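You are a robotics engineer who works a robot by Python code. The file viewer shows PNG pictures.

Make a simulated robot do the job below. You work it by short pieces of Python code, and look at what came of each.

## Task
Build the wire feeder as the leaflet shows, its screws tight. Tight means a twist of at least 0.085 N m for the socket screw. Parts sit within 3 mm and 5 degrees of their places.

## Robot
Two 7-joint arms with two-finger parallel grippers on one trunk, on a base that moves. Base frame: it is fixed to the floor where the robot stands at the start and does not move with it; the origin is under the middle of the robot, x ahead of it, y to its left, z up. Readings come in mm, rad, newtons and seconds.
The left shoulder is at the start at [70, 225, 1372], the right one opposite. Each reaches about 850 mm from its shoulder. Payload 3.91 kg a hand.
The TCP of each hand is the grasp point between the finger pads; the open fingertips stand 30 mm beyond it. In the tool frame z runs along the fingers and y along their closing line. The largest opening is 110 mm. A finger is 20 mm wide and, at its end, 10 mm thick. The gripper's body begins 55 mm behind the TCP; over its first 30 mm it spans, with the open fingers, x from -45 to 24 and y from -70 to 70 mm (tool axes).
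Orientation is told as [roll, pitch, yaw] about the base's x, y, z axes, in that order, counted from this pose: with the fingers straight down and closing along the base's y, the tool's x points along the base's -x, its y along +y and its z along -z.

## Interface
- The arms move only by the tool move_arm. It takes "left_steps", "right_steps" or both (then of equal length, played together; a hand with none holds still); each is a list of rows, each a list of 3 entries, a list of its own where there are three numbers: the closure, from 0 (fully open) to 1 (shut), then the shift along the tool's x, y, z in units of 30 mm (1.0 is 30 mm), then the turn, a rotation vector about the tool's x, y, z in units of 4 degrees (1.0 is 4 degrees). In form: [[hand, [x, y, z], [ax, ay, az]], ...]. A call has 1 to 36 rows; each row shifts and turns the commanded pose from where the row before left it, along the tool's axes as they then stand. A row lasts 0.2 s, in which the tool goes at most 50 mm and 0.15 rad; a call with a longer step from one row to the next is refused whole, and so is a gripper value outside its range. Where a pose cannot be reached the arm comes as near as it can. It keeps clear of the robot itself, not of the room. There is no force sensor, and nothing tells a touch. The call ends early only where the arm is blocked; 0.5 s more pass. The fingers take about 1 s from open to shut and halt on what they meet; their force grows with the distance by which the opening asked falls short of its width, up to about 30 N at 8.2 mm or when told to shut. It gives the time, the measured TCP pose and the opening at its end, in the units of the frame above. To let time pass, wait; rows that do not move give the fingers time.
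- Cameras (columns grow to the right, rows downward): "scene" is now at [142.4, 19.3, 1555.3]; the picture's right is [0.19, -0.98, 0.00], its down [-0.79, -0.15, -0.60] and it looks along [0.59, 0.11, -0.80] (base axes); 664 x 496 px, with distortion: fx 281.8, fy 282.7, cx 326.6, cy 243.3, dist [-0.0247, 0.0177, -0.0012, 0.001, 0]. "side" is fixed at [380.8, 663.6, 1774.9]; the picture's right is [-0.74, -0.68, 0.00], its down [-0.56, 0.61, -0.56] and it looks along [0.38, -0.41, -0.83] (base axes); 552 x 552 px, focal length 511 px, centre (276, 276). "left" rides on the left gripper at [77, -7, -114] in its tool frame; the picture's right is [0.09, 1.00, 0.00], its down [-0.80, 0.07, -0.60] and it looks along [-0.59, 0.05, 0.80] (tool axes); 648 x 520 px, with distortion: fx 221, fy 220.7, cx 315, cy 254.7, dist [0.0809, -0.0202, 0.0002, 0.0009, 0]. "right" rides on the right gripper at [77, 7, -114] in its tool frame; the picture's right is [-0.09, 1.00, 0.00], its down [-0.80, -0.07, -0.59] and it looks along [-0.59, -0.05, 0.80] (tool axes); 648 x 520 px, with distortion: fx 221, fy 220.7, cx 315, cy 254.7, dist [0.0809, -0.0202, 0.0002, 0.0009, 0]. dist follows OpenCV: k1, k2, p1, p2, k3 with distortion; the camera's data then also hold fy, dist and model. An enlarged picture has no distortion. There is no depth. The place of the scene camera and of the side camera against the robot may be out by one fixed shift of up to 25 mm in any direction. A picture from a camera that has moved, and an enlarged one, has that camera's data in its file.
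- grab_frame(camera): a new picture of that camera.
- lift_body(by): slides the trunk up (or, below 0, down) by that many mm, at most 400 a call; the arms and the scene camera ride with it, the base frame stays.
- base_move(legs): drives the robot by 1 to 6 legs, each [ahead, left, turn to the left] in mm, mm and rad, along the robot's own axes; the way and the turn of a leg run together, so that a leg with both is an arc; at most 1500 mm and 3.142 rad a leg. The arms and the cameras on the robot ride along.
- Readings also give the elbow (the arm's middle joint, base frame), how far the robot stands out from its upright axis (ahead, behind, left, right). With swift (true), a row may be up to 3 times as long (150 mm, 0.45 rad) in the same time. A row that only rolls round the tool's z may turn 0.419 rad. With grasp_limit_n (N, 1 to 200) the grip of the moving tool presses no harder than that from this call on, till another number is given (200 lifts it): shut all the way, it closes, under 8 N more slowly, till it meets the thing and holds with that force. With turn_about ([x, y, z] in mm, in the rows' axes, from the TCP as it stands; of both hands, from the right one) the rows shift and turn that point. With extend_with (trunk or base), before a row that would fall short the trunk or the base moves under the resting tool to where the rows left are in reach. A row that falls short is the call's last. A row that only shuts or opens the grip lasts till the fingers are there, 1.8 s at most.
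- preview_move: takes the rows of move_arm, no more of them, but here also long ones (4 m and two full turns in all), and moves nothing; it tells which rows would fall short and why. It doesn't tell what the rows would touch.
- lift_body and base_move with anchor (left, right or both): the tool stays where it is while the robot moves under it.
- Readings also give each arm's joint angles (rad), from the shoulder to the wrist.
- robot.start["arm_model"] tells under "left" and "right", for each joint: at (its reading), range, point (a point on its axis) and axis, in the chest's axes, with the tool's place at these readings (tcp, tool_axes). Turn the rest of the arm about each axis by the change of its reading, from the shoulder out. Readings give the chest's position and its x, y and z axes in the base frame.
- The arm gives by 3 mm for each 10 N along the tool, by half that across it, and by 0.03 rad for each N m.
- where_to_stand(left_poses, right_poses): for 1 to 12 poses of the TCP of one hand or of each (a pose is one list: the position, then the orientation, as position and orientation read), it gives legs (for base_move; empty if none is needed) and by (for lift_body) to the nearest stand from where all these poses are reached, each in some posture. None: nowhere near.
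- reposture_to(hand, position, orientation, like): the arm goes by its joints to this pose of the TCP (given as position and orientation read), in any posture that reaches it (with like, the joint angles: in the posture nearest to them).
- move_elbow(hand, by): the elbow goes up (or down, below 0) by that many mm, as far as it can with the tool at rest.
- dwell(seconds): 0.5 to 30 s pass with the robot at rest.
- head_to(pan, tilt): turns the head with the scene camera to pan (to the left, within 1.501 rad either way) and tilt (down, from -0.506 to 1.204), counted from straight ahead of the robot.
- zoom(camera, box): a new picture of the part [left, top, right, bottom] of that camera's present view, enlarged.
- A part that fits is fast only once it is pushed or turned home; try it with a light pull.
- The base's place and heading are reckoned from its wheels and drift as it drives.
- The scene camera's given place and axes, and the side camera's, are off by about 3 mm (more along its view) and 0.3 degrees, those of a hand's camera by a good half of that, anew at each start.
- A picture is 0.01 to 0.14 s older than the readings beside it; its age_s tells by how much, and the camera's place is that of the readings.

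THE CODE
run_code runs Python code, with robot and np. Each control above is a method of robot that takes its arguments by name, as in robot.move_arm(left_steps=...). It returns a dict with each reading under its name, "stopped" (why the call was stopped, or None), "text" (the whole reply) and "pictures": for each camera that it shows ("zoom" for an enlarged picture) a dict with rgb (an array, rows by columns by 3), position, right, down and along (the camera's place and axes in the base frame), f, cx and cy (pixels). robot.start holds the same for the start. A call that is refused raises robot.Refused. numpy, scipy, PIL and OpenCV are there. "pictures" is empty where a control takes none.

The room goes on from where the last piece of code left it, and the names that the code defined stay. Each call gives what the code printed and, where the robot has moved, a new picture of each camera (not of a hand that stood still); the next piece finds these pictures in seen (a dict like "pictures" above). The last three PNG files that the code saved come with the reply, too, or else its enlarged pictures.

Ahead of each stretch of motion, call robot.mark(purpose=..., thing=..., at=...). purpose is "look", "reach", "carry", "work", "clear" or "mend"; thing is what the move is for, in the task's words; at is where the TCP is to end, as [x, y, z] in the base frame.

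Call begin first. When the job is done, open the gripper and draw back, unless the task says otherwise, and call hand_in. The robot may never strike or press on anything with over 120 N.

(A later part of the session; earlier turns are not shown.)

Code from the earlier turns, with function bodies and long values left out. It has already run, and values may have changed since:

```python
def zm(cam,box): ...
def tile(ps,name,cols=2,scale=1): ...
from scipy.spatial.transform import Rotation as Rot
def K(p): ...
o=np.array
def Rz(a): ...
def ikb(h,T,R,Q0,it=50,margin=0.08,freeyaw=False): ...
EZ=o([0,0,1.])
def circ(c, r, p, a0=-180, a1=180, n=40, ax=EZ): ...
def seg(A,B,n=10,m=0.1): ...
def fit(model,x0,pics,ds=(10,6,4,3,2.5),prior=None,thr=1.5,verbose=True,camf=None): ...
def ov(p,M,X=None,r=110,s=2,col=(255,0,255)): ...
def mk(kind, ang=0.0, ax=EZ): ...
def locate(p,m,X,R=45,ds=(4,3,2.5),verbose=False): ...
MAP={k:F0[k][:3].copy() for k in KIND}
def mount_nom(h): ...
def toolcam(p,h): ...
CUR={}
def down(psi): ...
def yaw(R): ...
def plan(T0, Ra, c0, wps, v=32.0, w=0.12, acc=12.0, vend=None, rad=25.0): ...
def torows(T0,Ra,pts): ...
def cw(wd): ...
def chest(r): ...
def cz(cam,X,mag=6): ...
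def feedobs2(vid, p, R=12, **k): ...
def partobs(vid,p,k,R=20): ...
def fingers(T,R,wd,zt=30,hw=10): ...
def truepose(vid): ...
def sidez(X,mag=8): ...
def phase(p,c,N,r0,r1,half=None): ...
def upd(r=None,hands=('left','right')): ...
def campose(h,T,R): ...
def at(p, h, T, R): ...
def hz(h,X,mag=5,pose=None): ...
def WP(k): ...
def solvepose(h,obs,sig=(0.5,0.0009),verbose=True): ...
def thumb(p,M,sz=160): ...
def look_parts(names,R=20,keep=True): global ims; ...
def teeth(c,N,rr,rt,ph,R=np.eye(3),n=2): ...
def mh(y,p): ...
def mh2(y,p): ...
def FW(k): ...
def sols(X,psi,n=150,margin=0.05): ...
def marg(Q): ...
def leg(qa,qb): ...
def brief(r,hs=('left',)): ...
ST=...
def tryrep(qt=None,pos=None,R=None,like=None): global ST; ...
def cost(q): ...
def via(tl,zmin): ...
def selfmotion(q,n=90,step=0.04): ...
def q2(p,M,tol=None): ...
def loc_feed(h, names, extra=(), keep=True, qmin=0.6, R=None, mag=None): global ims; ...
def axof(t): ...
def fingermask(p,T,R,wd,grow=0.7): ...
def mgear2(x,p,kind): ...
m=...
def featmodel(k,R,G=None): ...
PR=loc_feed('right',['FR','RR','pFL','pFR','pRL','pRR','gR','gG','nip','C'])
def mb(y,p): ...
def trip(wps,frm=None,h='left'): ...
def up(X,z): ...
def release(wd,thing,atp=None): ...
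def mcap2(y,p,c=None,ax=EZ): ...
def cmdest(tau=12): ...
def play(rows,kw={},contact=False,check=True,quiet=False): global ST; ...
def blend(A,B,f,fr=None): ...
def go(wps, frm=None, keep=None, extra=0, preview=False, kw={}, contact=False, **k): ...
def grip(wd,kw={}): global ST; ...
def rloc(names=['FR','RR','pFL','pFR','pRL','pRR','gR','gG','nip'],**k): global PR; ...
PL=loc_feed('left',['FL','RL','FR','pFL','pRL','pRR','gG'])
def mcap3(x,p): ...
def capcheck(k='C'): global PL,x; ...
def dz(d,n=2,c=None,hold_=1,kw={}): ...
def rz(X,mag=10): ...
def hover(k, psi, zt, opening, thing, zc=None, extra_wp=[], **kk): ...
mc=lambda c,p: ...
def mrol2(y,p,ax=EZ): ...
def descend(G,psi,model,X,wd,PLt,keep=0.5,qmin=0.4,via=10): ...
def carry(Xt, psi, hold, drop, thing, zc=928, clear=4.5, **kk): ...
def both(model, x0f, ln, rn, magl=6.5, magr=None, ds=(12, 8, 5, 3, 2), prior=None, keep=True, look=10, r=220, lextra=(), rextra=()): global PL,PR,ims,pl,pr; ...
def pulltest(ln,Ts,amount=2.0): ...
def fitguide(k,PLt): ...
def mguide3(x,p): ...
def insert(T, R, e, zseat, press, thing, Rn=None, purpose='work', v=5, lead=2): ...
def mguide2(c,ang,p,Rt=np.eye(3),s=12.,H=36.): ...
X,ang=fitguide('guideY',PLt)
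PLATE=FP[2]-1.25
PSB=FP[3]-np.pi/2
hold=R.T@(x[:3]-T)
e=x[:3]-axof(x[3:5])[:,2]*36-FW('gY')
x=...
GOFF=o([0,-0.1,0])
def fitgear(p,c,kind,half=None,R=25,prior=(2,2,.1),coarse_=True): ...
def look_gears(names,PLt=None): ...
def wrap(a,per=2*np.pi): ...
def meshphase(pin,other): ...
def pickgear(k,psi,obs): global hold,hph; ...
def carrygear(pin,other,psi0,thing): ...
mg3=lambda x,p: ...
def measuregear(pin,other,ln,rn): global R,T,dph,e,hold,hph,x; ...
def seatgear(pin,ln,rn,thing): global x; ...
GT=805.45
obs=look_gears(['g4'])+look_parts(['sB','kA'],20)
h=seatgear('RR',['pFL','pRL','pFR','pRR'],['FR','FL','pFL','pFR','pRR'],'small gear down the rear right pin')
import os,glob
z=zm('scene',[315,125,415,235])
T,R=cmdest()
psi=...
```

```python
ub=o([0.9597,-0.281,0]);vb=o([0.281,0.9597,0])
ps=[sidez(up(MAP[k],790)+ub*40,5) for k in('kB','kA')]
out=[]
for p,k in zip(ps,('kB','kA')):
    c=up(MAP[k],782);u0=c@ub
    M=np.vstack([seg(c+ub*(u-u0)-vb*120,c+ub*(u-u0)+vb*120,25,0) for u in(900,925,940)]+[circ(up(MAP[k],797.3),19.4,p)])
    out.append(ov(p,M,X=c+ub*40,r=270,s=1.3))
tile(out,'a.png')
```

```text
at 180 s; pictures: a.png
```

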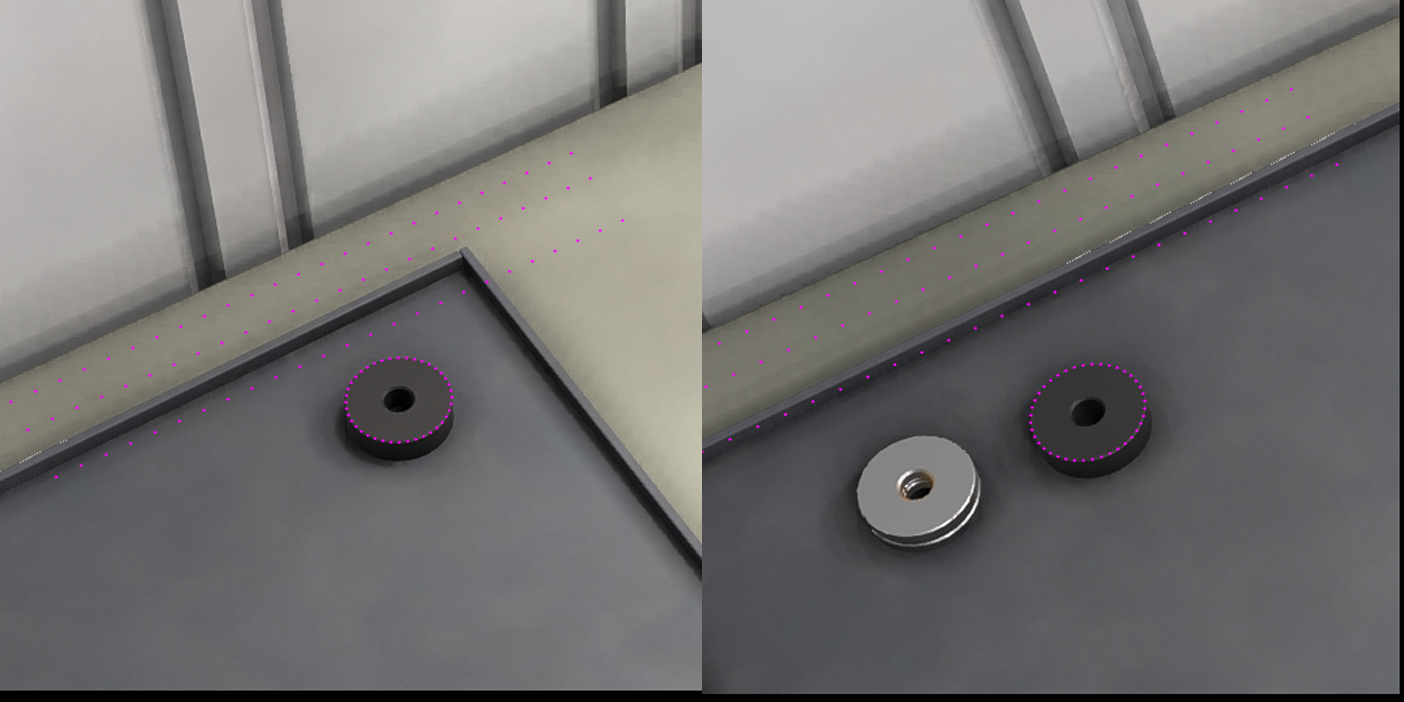

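```python
release(30,'small gear on the rear right pin')
RT=797.3
for k in('sA','sB','kA','kB'):MAP[k][2]=RT
hover('kB',-1.85,RT+21,52,'black roller',zc=922,v=42,w=0.14)
ims=[];obs=look_parts(['barA','barB','kA','sB'],20,keep=False)
p=hz('left',MAP['kB'],4);m=mk('black');X=locate(p,m,MAP['kB'],40);print(X-MAP['kB'],q2(p,m(X,p)))
tile([thumb(p,m(X,p),600)],'a.png',1)
```

```text
left [642.94 -47.83 865.16] [ 0.     0.004 -1.887] w 29.9 q [1.306, 0.391, -1.862, 1.258, -1.126, -0.12, 1.457] chest z 1336.0 t 180.9 
left [951.01 196.5  838.32] [ 0.003 -0.001 -1.849] w 51.9 q [1.241, 0.831, -1.981, 0.731, -0.935, 0.302, 0.667] chest z 1332.8 t 185.3 
  rows 17 actual-cmd [ 0.79 -0.02  0.81] [-1.6 -1.5  0.4]
  miss [ 0.91 -0.02  1.02]
   barA [ 2.08 -1.36  0.  ] q 0.03
   barB [1.23 3.49 0.  ] q 0.00
   kA [-0.35  0.12  0.  ] q 0.00
Traceback (most recent call last):
  File "code103", line 5, in <module>
    ims=[];obs=look_parts(['barA','barB','kA','sB'],20,keep=False)
               ~~~~~~~~~~^^^^^^^^^^^^^^^^^^^^^^^^^^^^^^^^^^^^^^^^^
  File "code34", line 41, in look_parts
    ims.append(thumb(p,m(X,p)));print('  ',k,(X-MAP[k]).round(2),'q %.2f'%q)
               ~~~~~^^^^^^^^^^
  File "code34", line 34, in thumb
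    return cv2.resize(ov(p,M,r=rr,s=max(1,round(sz/2/rr))),(sz,sz),interpolation=cv2.INTER_AREA)
                      ~~^^^^^^^^^^^^^^^^^^^^^^^^^^^^^^^^^^
  File "code12", line 57, in ov
    A=o([[s,0,s*(r-u)],[0,s,s*(r-v)]],float);im=cv2.warpAffine(p['rgb'],A,(int(2*r*s),int(2*r*s)),flags=cv2.INTER_CUBIC)
                                                ~~~~~~~~~~~~~~^^^^^^^^^^^^^^^^^^^^^^^^^^^^^^^^^^^^^^^^^^^^^^^^^^^^^^^^^^
cv2.error: OpenCV(4.12.0) /io/opencv/modules/core/src/alloc.cpp:73: error: (-4:Insufficient memory) Failed to allocate 37601928633835692 bytes in function 'OutOfMemoryError'
at 185 s; pictures: scene, left, side, 1119_zoom.png, 1120_zoom.png, 1121_zoom.png
```

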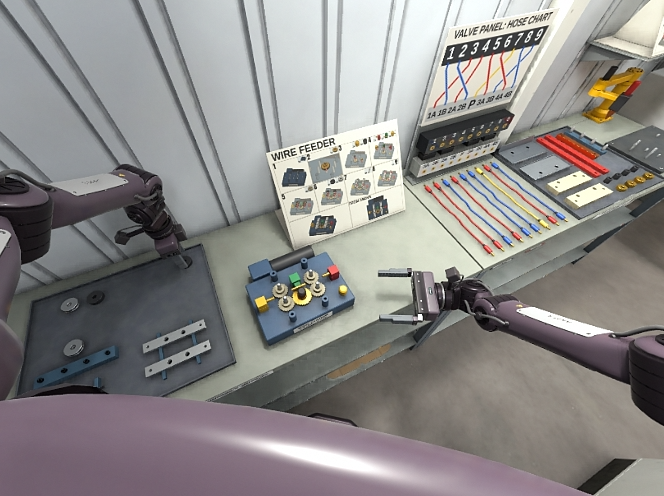

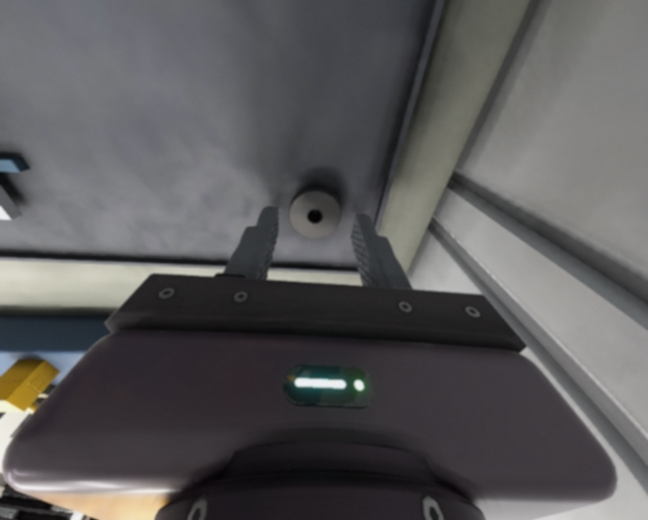

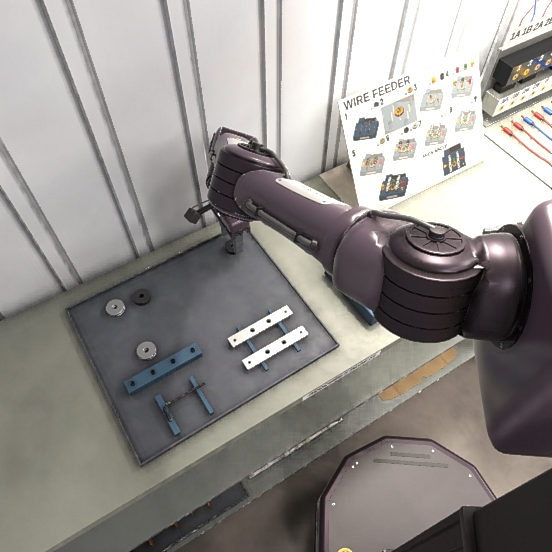

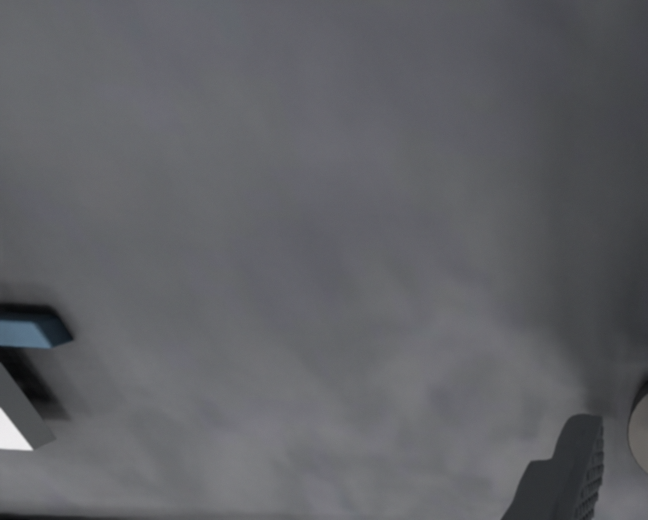

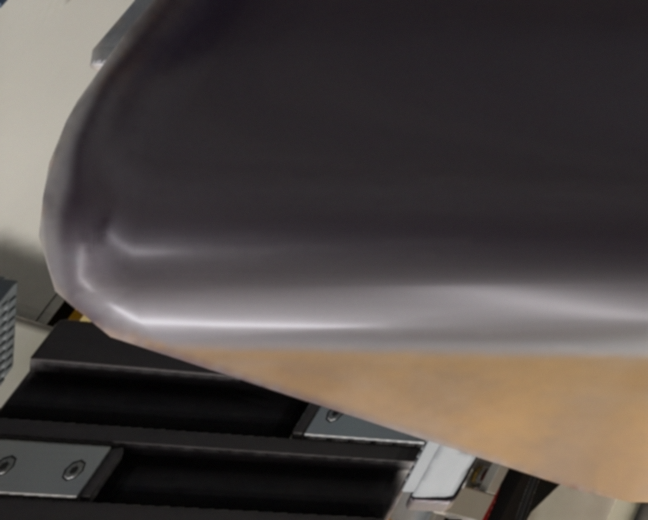

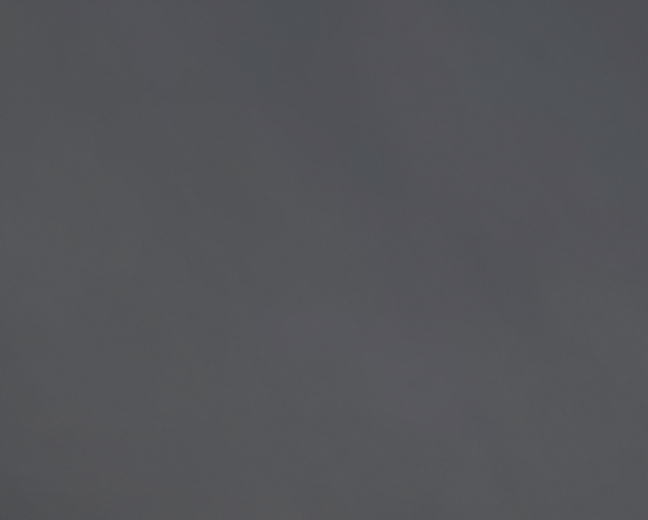

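```python
p=fingermask(hz('left',MAP['kB'],5),*CUR['left'],ST['left_width']);m=mk('black');X=locate(p,m,MAP['kB'],40);print(X-MAP['kB'],q2(p,m(X,p)))
y=fit(lambda y,p:mrol2(np.r_[y[:2],RT,y[2:]],p),[X[0],X[1],19.33,5.5,19.6,11.5],[p],ds=(4,3,2),prior=[2,2,1,1,.2,2])
tile([thumb(p,m(X,p),600),thumb(p,mrol2(np.r_[y[:2],RT,y[2:]],p),600)],'a.png',2)
```

```text
[ 0.38  -0.279  0.   ] 0.5740740740740741
  fit [950.23 196.16  19.29   5.31  19.92  10.17] inl 90/116 med 0.33
at 185 s; pictures: a.png
```

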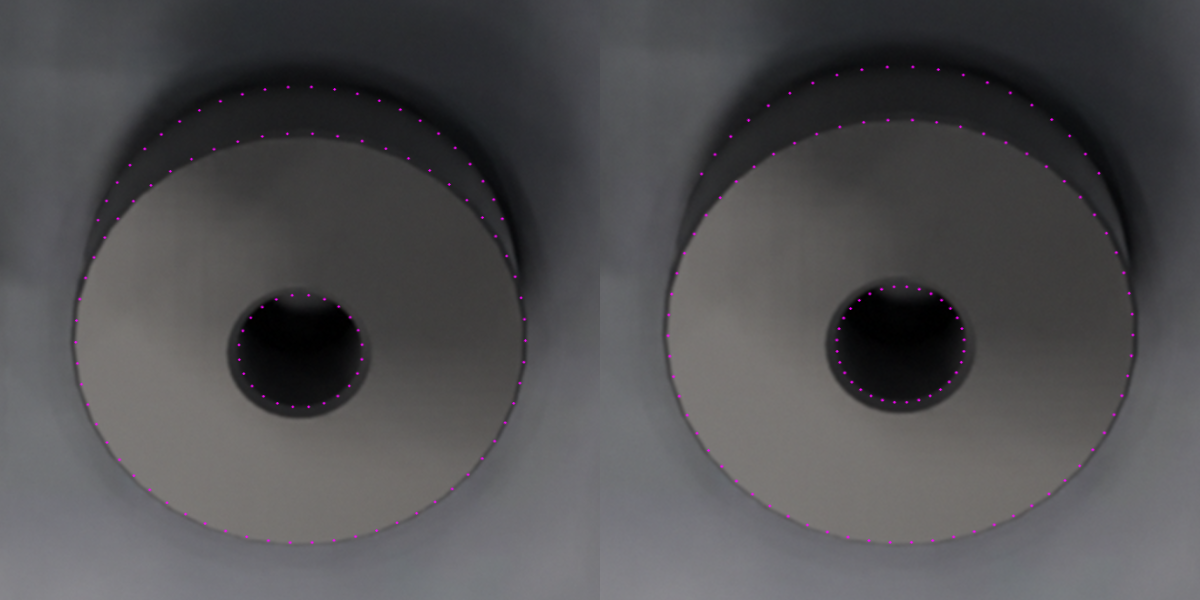

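```python
def mr(x,p):
    c=o(x[:3],float);ax=axof(x[3:5])[:,2]
    return np.vstack([circ(c,19.3,p,n=64,ax=ax),circ(c,6.15,p,n=28,ax=ax),circ(c-ax*11.5,19.75,p,-60,60,16,ax)])
mr0=lambda c,p:mr(np.r_[c,0,0],p)
def pickroller(k,R,PLt=None,via=9):
    global hold
    PLt=PLt or CUR['left'];R=down(R) if np.isscalar(R) else R
    p=fingermask(hz('left',MAP[k],5,PLt),*PLt,ST['left_width']);X=locate(p,mr0,MAP[k],40,ds=(3,2.5,2));q=q2(p,mr0(X,p));print('  part',(X-MAP[k]).round(2),'q %.2f'%q);assert q>0.4
    descend(X-R@(o(GOFF)+[0,0,21]),R,mr0,X,30,PLt,via=via)
    T,R=CUR['left'];p=fingermask(hz('left',X,5.5),T,R,ST['left_width']);X2=locate(p,mr0,X,20,ds=(3,2.5,2));hold=R.T@(X2-T);print('  in hand',hold.round(2),'q %.2f'%q2(p,mr0(X2,p)))
    tile([thumb(p,mr0(X2,p),600)],'a.png',1)
pickroller('kB',-1.85)
```

```text
part [ 0.2  -0.44  0.  ] q 0.81
left [950.15 195.85 816.54] [ 0.002 -0.    -1.851] w 51.9 q [1.185, 0.771, -1.984, 0.639, -0.901, 0.337, 0.663] chest z 1332.8 t 186.4 
  rows 4 actual-cmd [ 0.23 -0.22 -1.21] [-1.8 -2.8 -0.4]
  miss [-0.15 -0.23 -1.76]
  before closing: part in hand [ 0.6   0.24 19.24] q 0.64
left [951.74 195.85 817.72] [ 0.001 -0.001 -1.849] w 38.3 q [1.183, 0.764, -1.988, 0.623, -0.902, 0.347, 0.658] chest z 1332.8 t 187.2 
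  in hand [-0.29  0.02 20.42] q 0.66
at 187 s; pictures: scene, left, side, a.png
```

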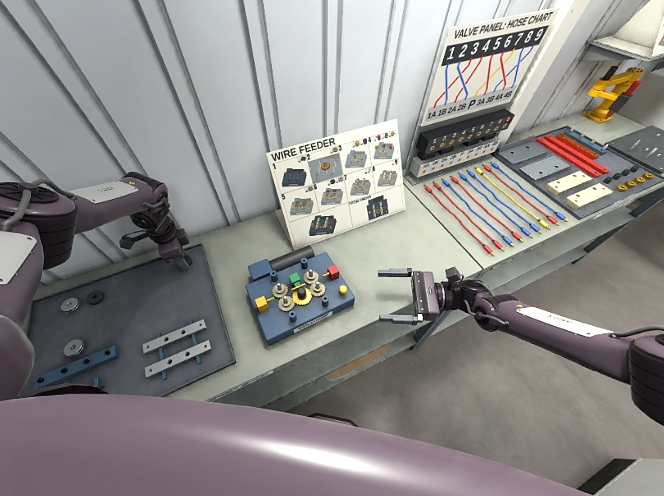

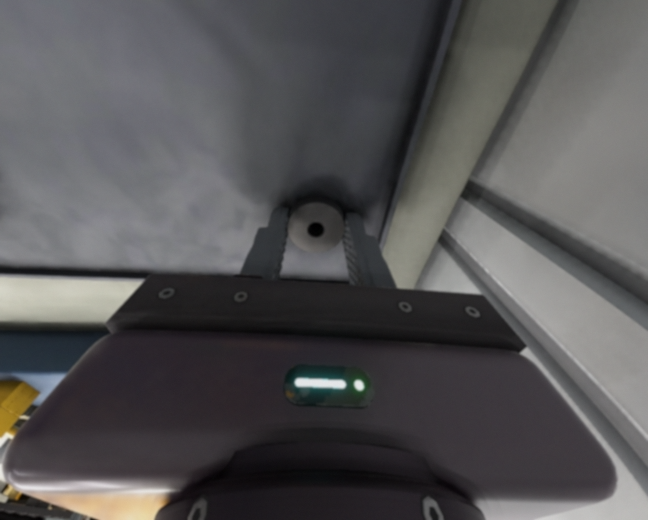

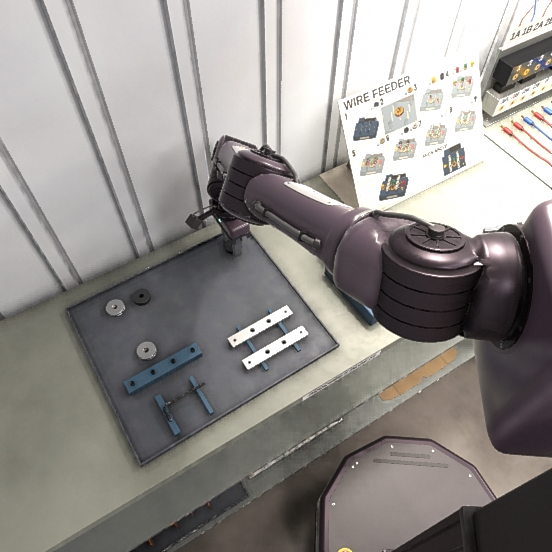

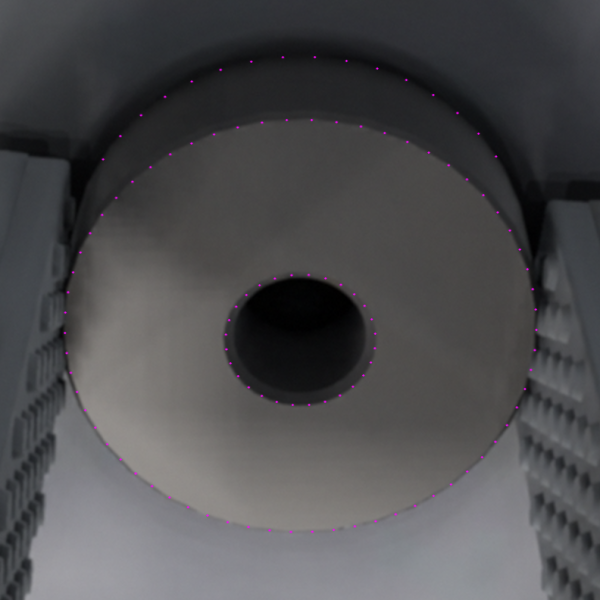

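```python
def measureroller(pin,ln,rn,**k):
    global hold,x,e,T,R
    x=both(mr,lambda T,R:np.r_[T+R@hold,0,0],ln,rn,magl=5.5,prior=[2,2,1,.01,.01],ds=(6,4,3,2),r=250,look=6,**k)
    T,R=PL;hold=R.T@(x[:3]-T);e=x[:3]-axof(x[3:5])[:,2]*12-FW(pin);print('  bottom to pin',e.round(2))
carry(FW('RL'),PSB,hold,12,'black roller to the rear left pin',zc=930,v=42,w=0.14)
measureroller('RL',['pFL','pRL','pFR','pRR','FL','FR','RR'],['FR','FL','RR','pFL','pFR','pRR'])
```

```text
left [664.58  40.64 904.56] [-0.    -0.004 -1.804] w 38.3 q [1.325, 0.735, -1.801, 1.648, -1.183, -0.213, 1.555] chest z 1340.4 t 191.4 
  rows 16 actual-cmd [ 0.55  0.37 -1.07] [-3.2  1.2 -0. ]
  miss [ 0.62  0.4  -1.2 ]
  pose right [ 0.23  0.14 -0.49  0.04  0.38 -0.29] res [0.7 0.6 0.2 0.6 0.3 0.6]
  used ['FFR', 'FFL', 'FRR', 'FpFL', 'FpFR', 'FpRR']
  pose left [-0.17  0.36 -0.15  0.08  0.13  0.02] res [0.3 0.3 0.4]
  used ['FpFL', 'FpRL', 'FFL']
  fit [664.24  40.71 884.09  -0.    -0.  ] inl 128/216 med 0.32
  TCP [664.41  41.   904.41] in hand [-0.25 -0.08 20.32] tilt [-0.004 -0.002]
  bottom to pin [0.35 0.71 3.24]
at 191 s; pictures: scene, left, side, b.png
```

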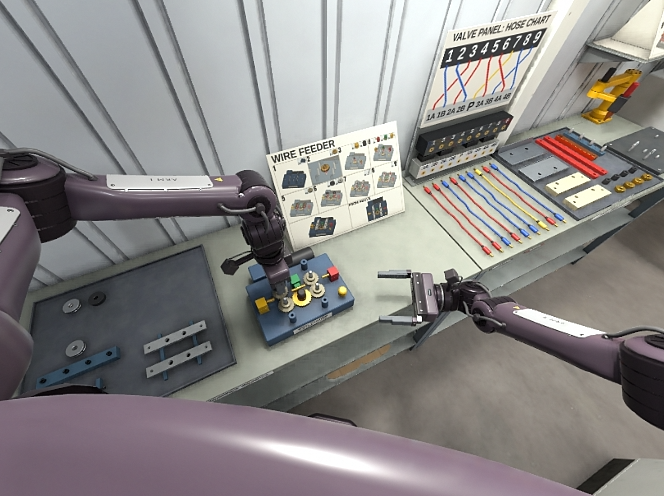

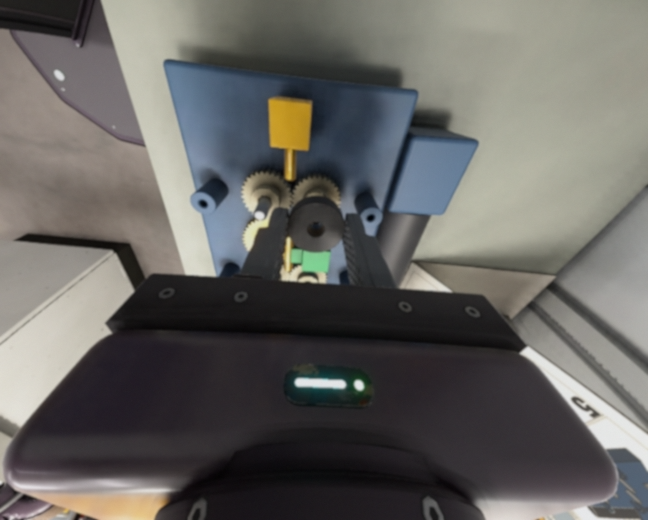

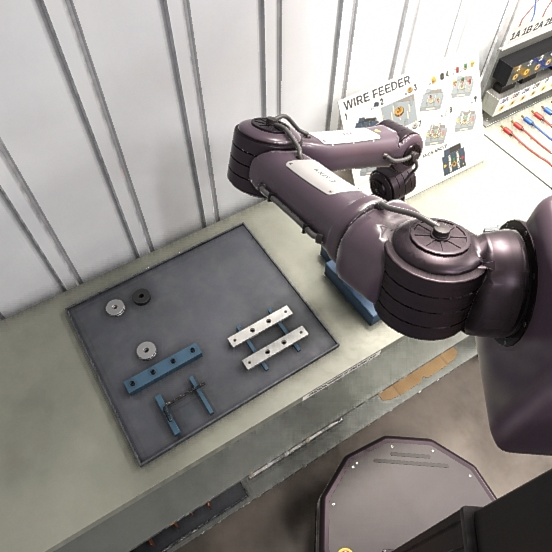

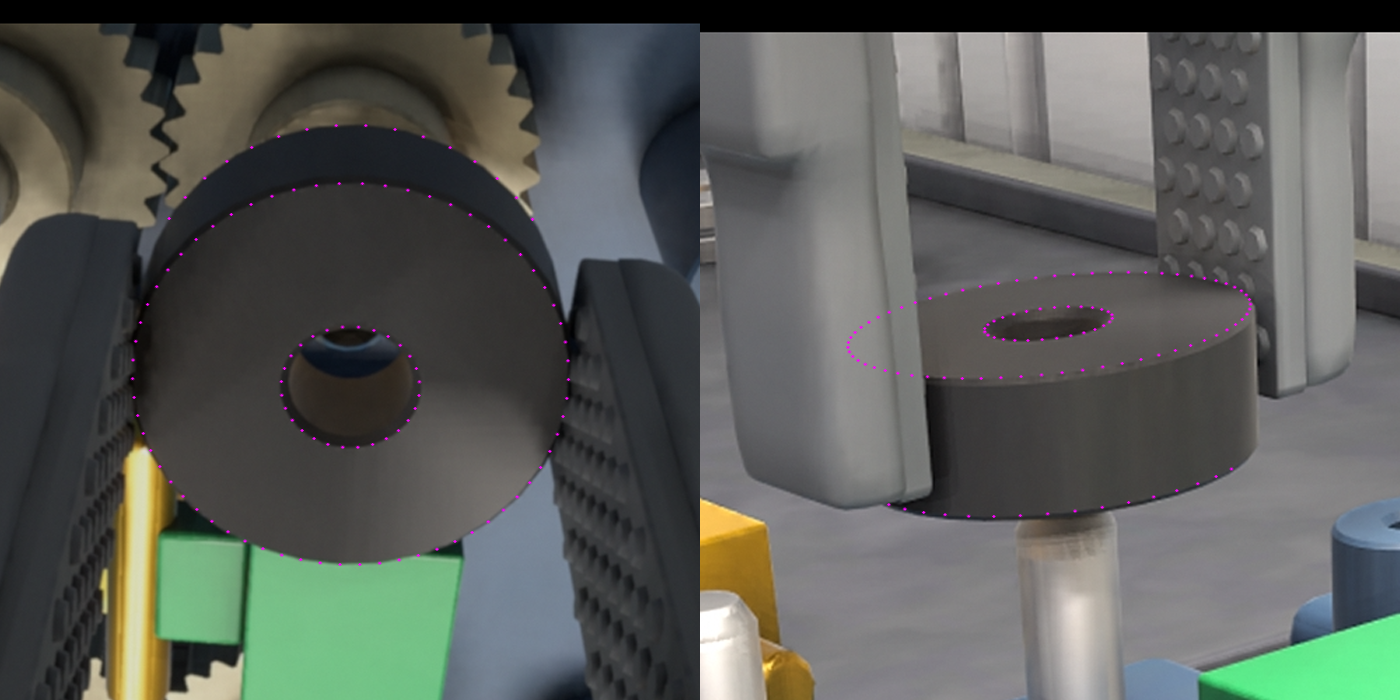

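```python
def seatroller(pin,ln,rn,thing,**k):
    global x
    assert np.abs(e[:2]).max()<3
    insert(T,R,e,PLATE+32+hold[2],1.0,thing,purpose='carry',lead=3,v=7)
    x=both(mr,lambda T,R:np.r_[T+R@hold,0,0],ln,rn,magl=5.5,prior=[2,2,1,.005,.005],ds=(6,4,3,2),r=250,look=6,keep=False,**k)
    h=x[2]-32-PLATE;print('over its seat %.2f'%h,'off',(x[:2]-FW(pin)[:2]).round(2),'press %.2f'%(PL[0][2]-cmdest()[0][2]));return h
h=seatroller('RL',['pFL','pRL','pFR','pRR','FL'],['FR','FL','RR','pFL','pFR','pRR'],'black roller down the rear left pin')
```

```text
left [664.99  39.91 878.38] [-0.    -0.002 -1.804] w 38.3 q [1.292, 0.702, -1.843, 1.583, -1.114, -0.22, 1.524] chest z 1341.0 t 192.9 
  rows 7 actual-cmd [1.2  0.03 1.05] [-2.2  1.  -0.2]
  miss [ 0.93 -0.37  1.88]
  pose right [ 0.13  0.23 -0.38  0.18  0.24  0.  ] res [0.8 0.5 0.3 0.4 0.1 1. ]
  used ['FFR', 'FFL', 'FRR', 'FpFL', 'FpFR', 'FpRR']
  pose left [-0.05  0.37 -0.3  -0.   -0.12 -0.1 ] res [0.4 0.3]
  used ['FpFL', 'FFL']
  fit [664.76  39.79 857.11   0.     0.  ] inl 82/216 med 0.38
  TCP [664.94  40.29 878.08] in hand [-0.47 -0.05 20.98] tilt [0.    0.001]
over its seat -0.07 off [ 0.85 -0.16] press 0.76
at 193 s; pictures: scene, left, side, b.png
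```

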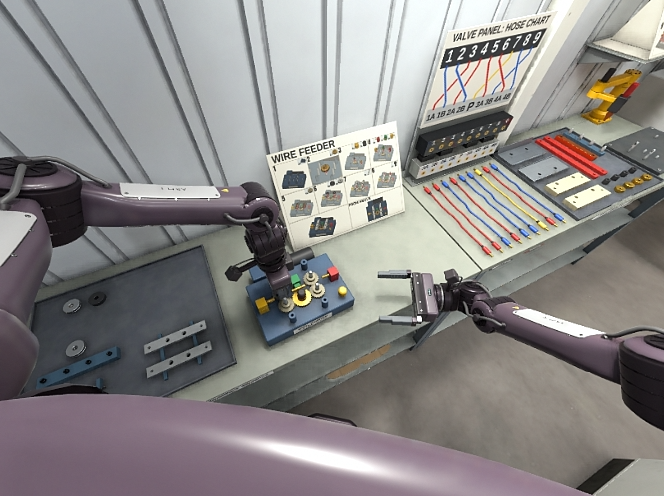

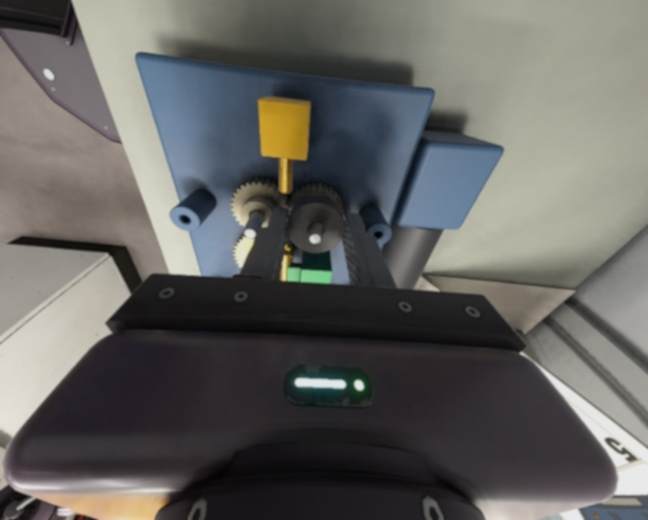

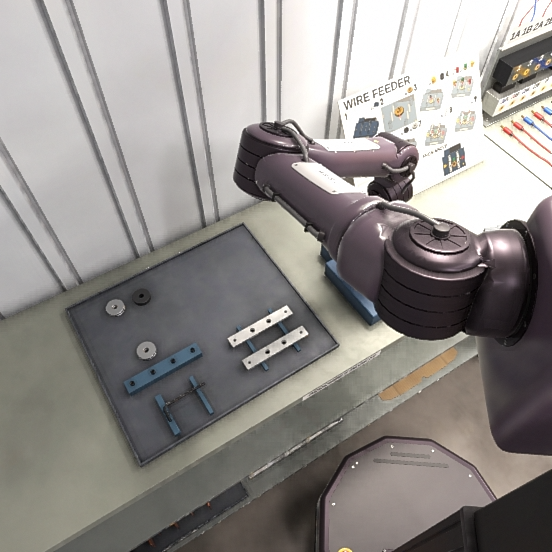

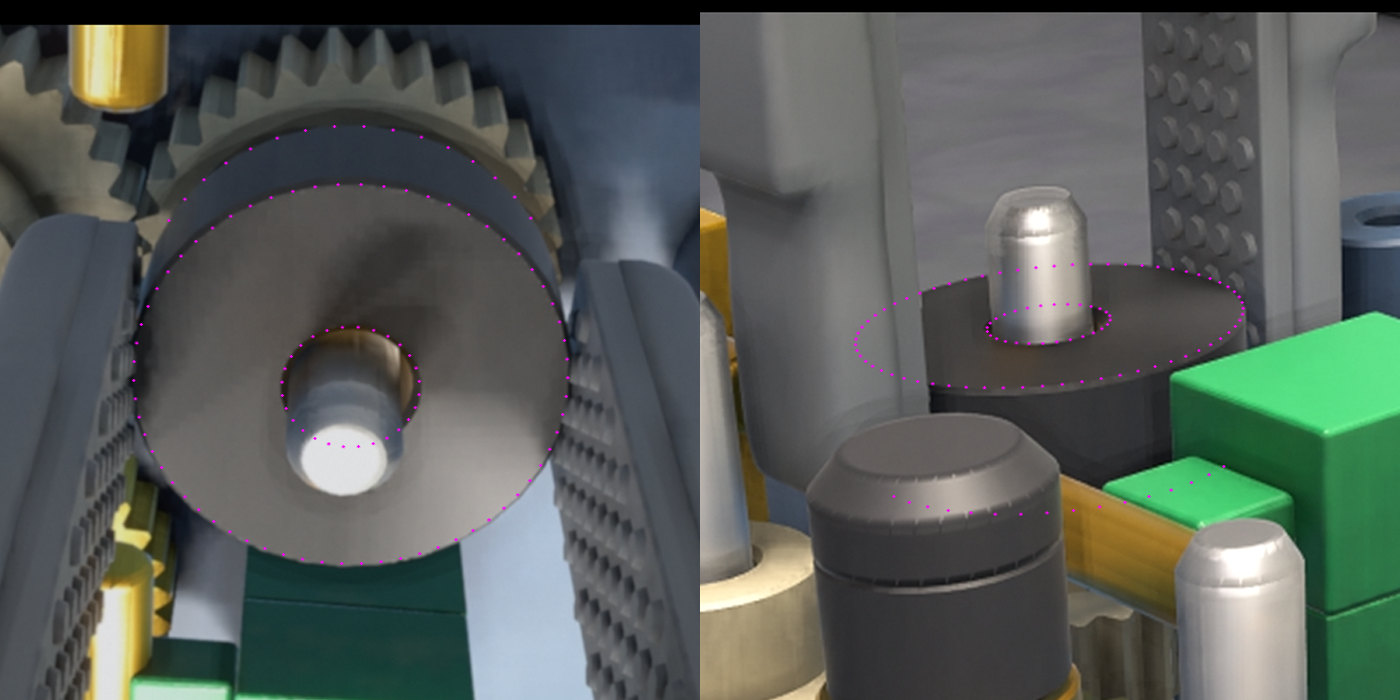

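```python
Ry=lambda t:Rot.from_rotvec([0,t,0]).as_matrix()
T,R=cmdest()
for k,psi,t in [('kA',-1.85,0),('kA',-1.85,.14),('kA',-1.0,-.14),('kA',-0.6,-.14),('sA',-3.2,.14),('sA',-3.2,.2)]:
  for d in(0,10,20):
    Rg=down(psi)@Ry(t);G=MAP[k]-Rg@o([0,0,21])+o([d,0,0]);print(k,psi,t,d,end=' ');trip([(up(T,930),None),(up(G,900),Rg),(G,None)])
```

```text
kA -1.85 0 0 every row is in reach
kA -1.85 0 10 every row is in reach
kA -1.85 0 20 every row is in reach
kA -1.85 0.14 0 every row is in reach
kA -1.85 0.14 10 every row is in reach
kA -1.85 0.14 20 every row is in reach
kA -1.0 -0.14 0 every row is in reach
kA -1.0 -0.14 10 every row is in reach
kA -1.0 -0.14 20 every row is in reach
kA -0.6 -0.14 0 every row is in reach
kA -0.6 -0.14 10 every row is in reach
kA -0.6 -0.14 20 every row is in reach
sA -3.2 0.14 0 every row is in reach
sA -3.2 0.14 10 every row is in reach
sA -3.2 0.14 20 every row is in reach
sA -3.2 0.2 0 every row is in reach
sA -3.2 0.2 10 every row is in reach
sA -3.2 0.2 20 every row is in reach
at 193 s; pictures: scene, side
```

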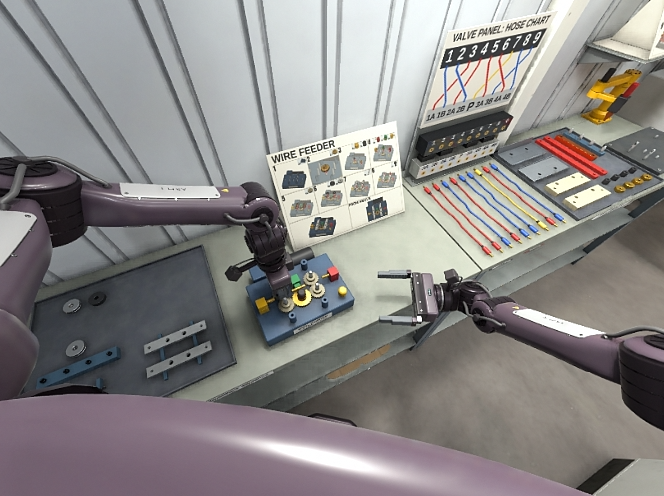

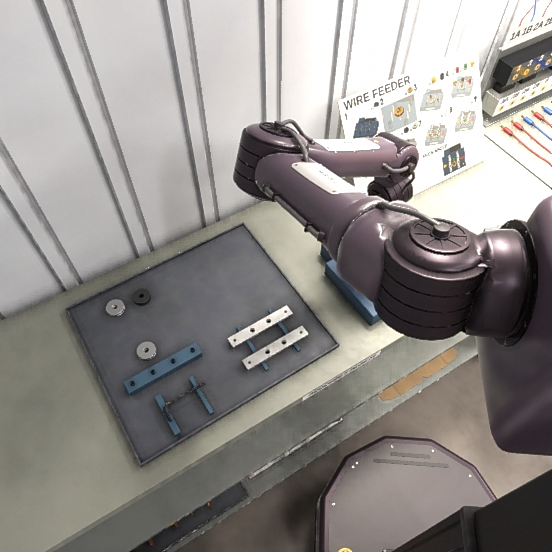

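```python
def qfor(G,Rg,q0=None,dzc=0):
    c,A=chest(ST);c=c+EZ*dzc;Q,er=ikb('left',A.T@(G-c),A.T@Rg,[q0 if q0 is not None else ST['left_joint angles']],it=150,margin=0.03);return Q[0].round(2),er[0].round(3)
q0=[1.185,0.771,-1.984,0.639,-0.901,0.337,0.663]
for k,psi,t in [('kB',-1.85,0),('kA',-1.85,0),('kA',-1.85,.14),('kA',-1.0,-.14),('kA',-0.6,-.14),('sA',-3.2,.14),('sA',-3.2,.2),('sA',-3.2,.26),('sB',-3.37,0)]:
    Rg=down(psi)@Ry(t);print(k,psi,t,qfor(MAP[k]-Rg@o([0,0,21]),Rg,q0,-8))
```

```text
kB -1.85 0 (array([ 1.17,  0.74, -2.  ,  0.57, -0.9 ,  0.38,  0.65]), np.float64(0.0))
kA -1.85 0 (array([ 0.92,  0.94, -2.11,  0.28, -0.65,  0.78,  0.47]), np.float64(0.0))
kA -1.85 0.14 (array([ 1.  ,  0.95, -2.11,  0.39, -0.76,  0.56,  0.45]), np.float64(0.0))
kA -1.0 -0.14 (array([ 0.84,  1.11, -1.75,  0.48, -0.66,  0.59,  1.16]), np.float64(0.0))
kA -0.6 -0.14 (array([ 0.8 ,  1.16, -1.62,  0.59, -0.7 ,  0.43,  1.52]), np.float64(0.0))
sA -3.2 0.14 (array([ 0.95,  1.11, -2.35,  0.5 , -0.2 ,  0.67, -0.55]), np.float64(0.0))
sA -3.2 0.2 (array([ 1.01,  1.17, -2.36,  0.63, -0.19,  0.54, -0.58]), np.float64(0.0))
sA -3.2 0.26 (array([ 1.05,  1.22, -2.38,  0.72, -0.16,  0.43, -0.59]), np.float64(0.0))
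sB -3.37 0 (array([ 1.26,  1.49, -2.37,  1.16, -0.49,  0.34, -1.02]), np.float64(0.0))
at 193 s; pictures: none, as the robot has not moved
```

```python
def hoverR(k,Rg,zt,opening,thing,zc=922,extra_wp=[],v=42,w=0.14,hov=19,**kk):
    T,R=cmdest();G=MAP[k]-Rg@(o(GOFF)+[0,0,zt])
    robot.mark(purpose='reach',thing=thing,at=G.tolist())
    Hh=G+EZ*hov
    return go([(up(T,zc),None,None)]+extra_wp+[(up(G,max(Hh[2]+35,zc-15)),Rg,cw(opening)),(Hh,None,None)],rad=[22]+[40]*len(extra_wp)+[30],vend=6,v=v,w=w,**kk)
def pickroller(k,R,PLt=None,via=9,zt=21):
    global hold
    PLt=PLt or CUR['left'];R=down(R) if np.isscalar(R) else R
    p=fingermask(hz('left',MAP[k],5,PLt),*PLt,ST['left_width']);X=locate(p,mr0,MAP[k],40,ds=(3,2.5,2));q=q2(p,mr0(X,p));print('  part',(X-MAP[k]).round(2),'q %.2f'%q);assert q>0.35
    descend(X-R@(o(GOFF)+[0,0,zt]),R,mr0,X,30,PLt,via=via,qmin=0.3)
    T,R=CUR['left'];p=fingermask(hz('left',X,5.5),T,R,ST['left_width']);X2=locate(p,mr0,X,20,ds=(3,2.5,2));hold=R.T@(X2-T);print('  in hand',hold.round(2),'q %.2f'%q2(p,mr0(X2,p)))
    tile([thumb(p,mr0(X2,p),600)],'a.png',1)
release(43.5,'black roller on the rear left pin')
Rg=down(-0.9)@Ry(-0.17)
hoverR('kA',Rg,22.3,51,'second black roller')
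p=fingermask(hz('left',MAP['kA'],5),*CUR['left'],ST['left_width']);X=locate(p,mr0,MAP['kA'],40,ds=(3,2.5,2));print(X-MAP['kA'],q2(p,mr0(X,p)));tile([thumb(p,mr0(X,p),500)],'a.png',1)
```

```text
left [663.26  40.32 876.05] [-0.001 -0.001 -1.803] w 43.4 q [1.288, 0.698, -1.843, 1.581, -1.112, -0.222, 1.524] chest z 1340.9 t 193.7 
left [997.96 438.75 839.16] [-0.    -0.171 -0.904] w 51.2 q [1.011, 1.267, -1.972, 0.764, -0.522, 0.517, 1.415] chest z 1339.2 t 198.7 
  rows 20 actual-cmd [0.75 0.29 0.72] [-1.1 -0.4 -3.3]
  miss [0.92 0.26 0.88]
[ 0.1   -0.269  0.   ] 0.75
at 199 s; pictures: scene, left, side, a.png
```

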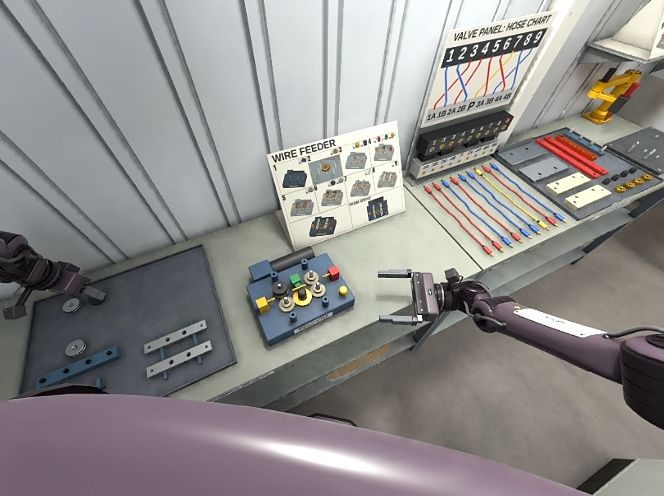

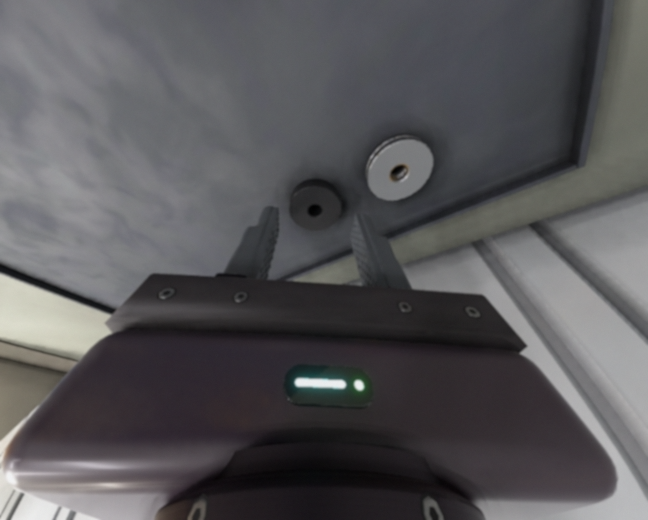

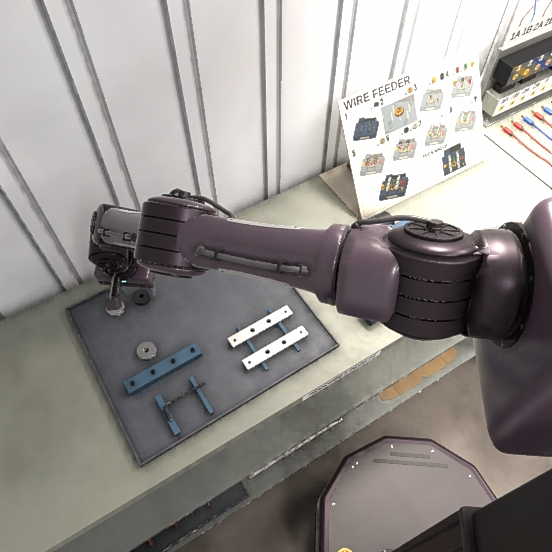

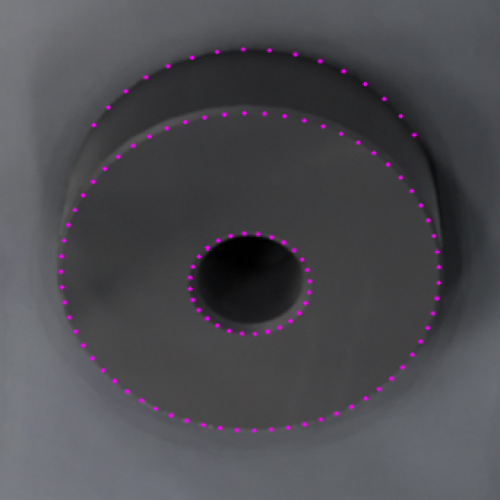

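```python
pickroller('kA',Rg,zt=22.3)
assert 36<ST['left_width']<40.5 and np.abs(hold[:2]).max()<2.5
Rh=CUR['left'][1];Rt=Rz(PSB-(-0.9))@Rg
carry(FW('RR'),Rt,hold,12,'black roller to the rear right pin',zc=932,v=42,w=0.14)
measureroller('RR',['pFL','pRL','pFR','pRR','FL','FR','RL'],['FR','FL','pFL','pFR','pRR'])
```

```text
part [ 0.1  -0.27  0.  ] q 0.76
left [997.41 437.92 819.47] [ 0.    -0.17  -0.902] w 51.2 q [0.932, 1.208, -1.953, 0.689, -0.464, 0.546, 1.452] chest z 1339.2 t 199.8 
  rows 4 actual-cmd [ 0.52 -0.08  0.46] [-0.6 -0.4 -3.5]
  miss [ 0.27 -0.29  0.19]
  before closing: part in hand [ 0.66  0.88 22.38] q 0.61
left [998.08 437.87 819.51] [-0.001 -0.169 -0.904] w 38.5 q [0.927, 1.199, -1.955, 0.675, -0.463, 0.555, 1.454] chest z 1339.2 t 200.5 
  in hand [ 0.45 -0.1  22.45] q 0.57
left [645.41 -44.12 907.76] [ 0.006 -0.17  -1.799] w 38.3 q [1.34, 0.599, -1.803, 1.522, -1.023, -0.182, 1.55] chest z 1338.5 t 206.1 
  rows 23 actual-cmd [1.09 0.31 0.2 ] [-0.6 -5.5  5.1]
  miss [1.39 0.24 0.21]
  pose right [-0.19  0.44  0.01 -0.   -0.09  0.64] res [0.2 0.4 0.3 0.5 0.6]
  used ['FFR', 'FFL', 'FpFL', 'FpFR', 'FpRR']
  pose left [ 0.03  0.19  0.21  0.05 -0.06  0.27] res [0.6 0.8 0.1 0.1 1.4]
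  used ['FpRL', 'FpFR', 'FpRR', 'FFL', 'FFR']
  fit [644.8  -46.94 886.15  -0.    -0.01] inl 127/216 med 0.29
  TCP [645.44 -43.93 907.97] in hand [ 0.64 -0.08 22.03] tilt [-0.003 -0.007]
  bottom to pin [1.73 0.63 5.3 ]
at 206 s; pictures: scene, left, side, a.png, b.png
```

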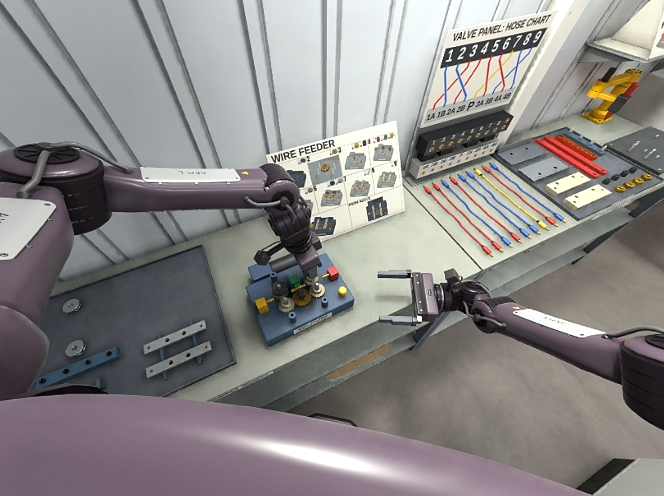

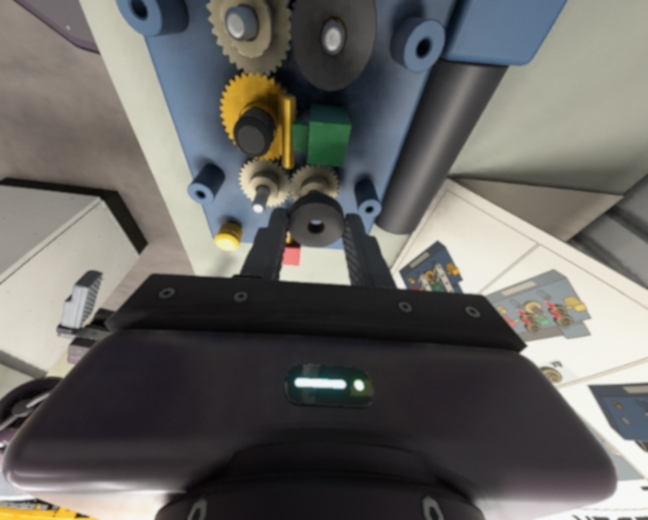

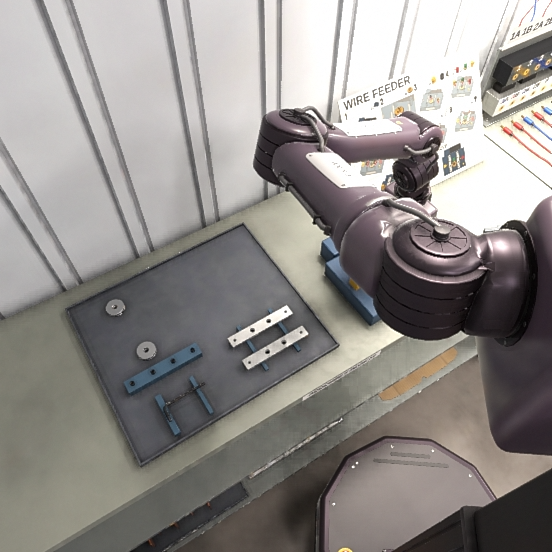

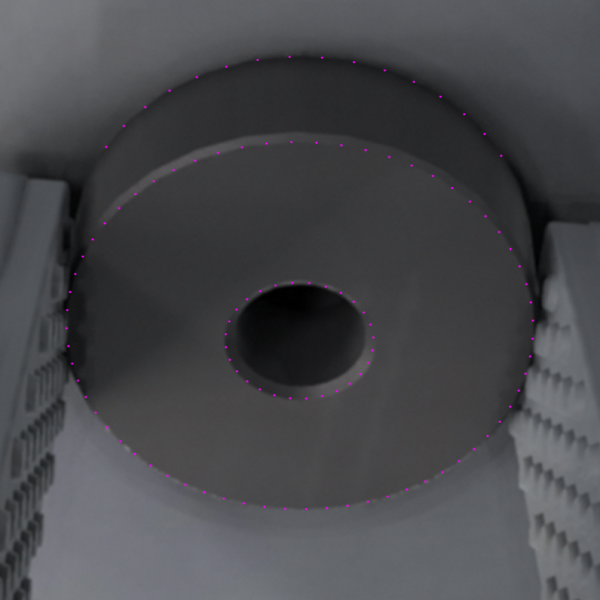

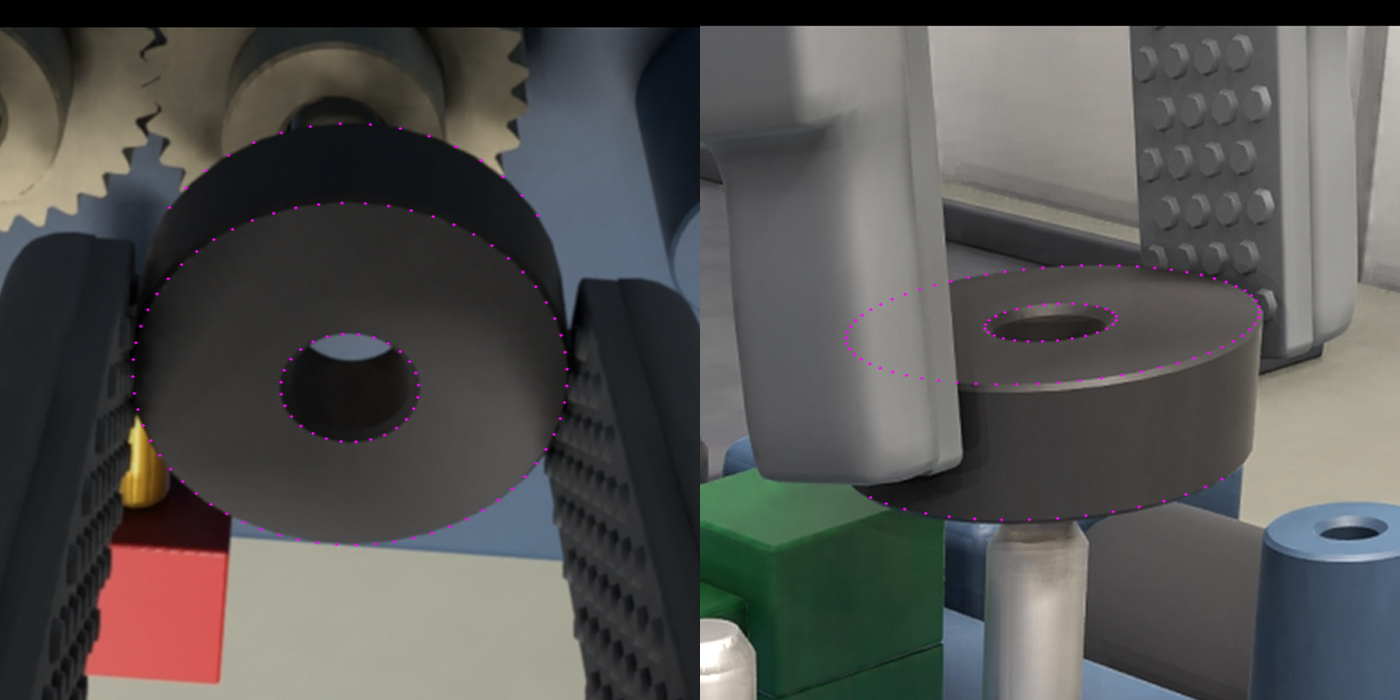

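```python
def seatroller(pin,ln,rn,thing,Rn=None,**k):
    global x
    assert np.abs(e[:2]).max()<3
    insert(T,R,e,PLATE+32-(R@hold)[2],1.0,thing,Rn=Rn,purpose='carry',lead=3,v=7)
    x=both(mr,lambda T,R:np.r_[T+R@hold,0,0],ln,rn,magl=5.5,prior=[2,2,1,.005,.005],ds=(6,4,3,2),r=250,look=6,keep=False,**k)
    h=x[2]-32-PLATE;print('over its seat %.2f'%h,'off',(x[:2]-FW(pin)[:2]).round(2),'press %.2f'%(PL[0][2]-cmdest()[0][2]));return h
h=seatroller('RR',['pFL','pRL','pFR','pRR','FL','FR'],['FR','FL','pFL','pFR','pRR'],'black roller down the rear right pin',Rn=Rt)
```

```text
left [644.62 -45.24 879.57] [ 0.002 -0.167 -1.806] w 38.3 q [1.286, 0.562, -1.819, 1.445, -0.97, -0.183, 1.499] chest z 1338.6 t 207.6 
  rows 7 actual-cmd [ 1.8  -0.38  1.81] [ 2.  -6.3  1.9]
  miss [ 0.91 -0.69  1.58]
  pose right [-0.08  0.15  0.13  0.33 -0.04 -0.02] res [0.5 0.2 0.4 0. ]
  used ['FFR', 'FFL', 'FpFL', 'FpFR']
  pose left [-0.82  0.19 -0.4   0.02 -0.09 -0.18] res [0.1 1.1 0.4 1.1]
  used ['FpRL', 'FpFR', 'FpRR', 'FFR']
  fit [643.05 -48.06 857.17  -0.    -0.  ] inl 112/216 med 0.30
  TCP [643.79 -45.05 879.17] in hand [ 0.6  -0.06 22.21] tilt [-0.001 -0.001]
over its seat -0.00 off [-0.09 -0.46] press 1.41
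at 208 s; pictures: scene, left, side, b.png
```

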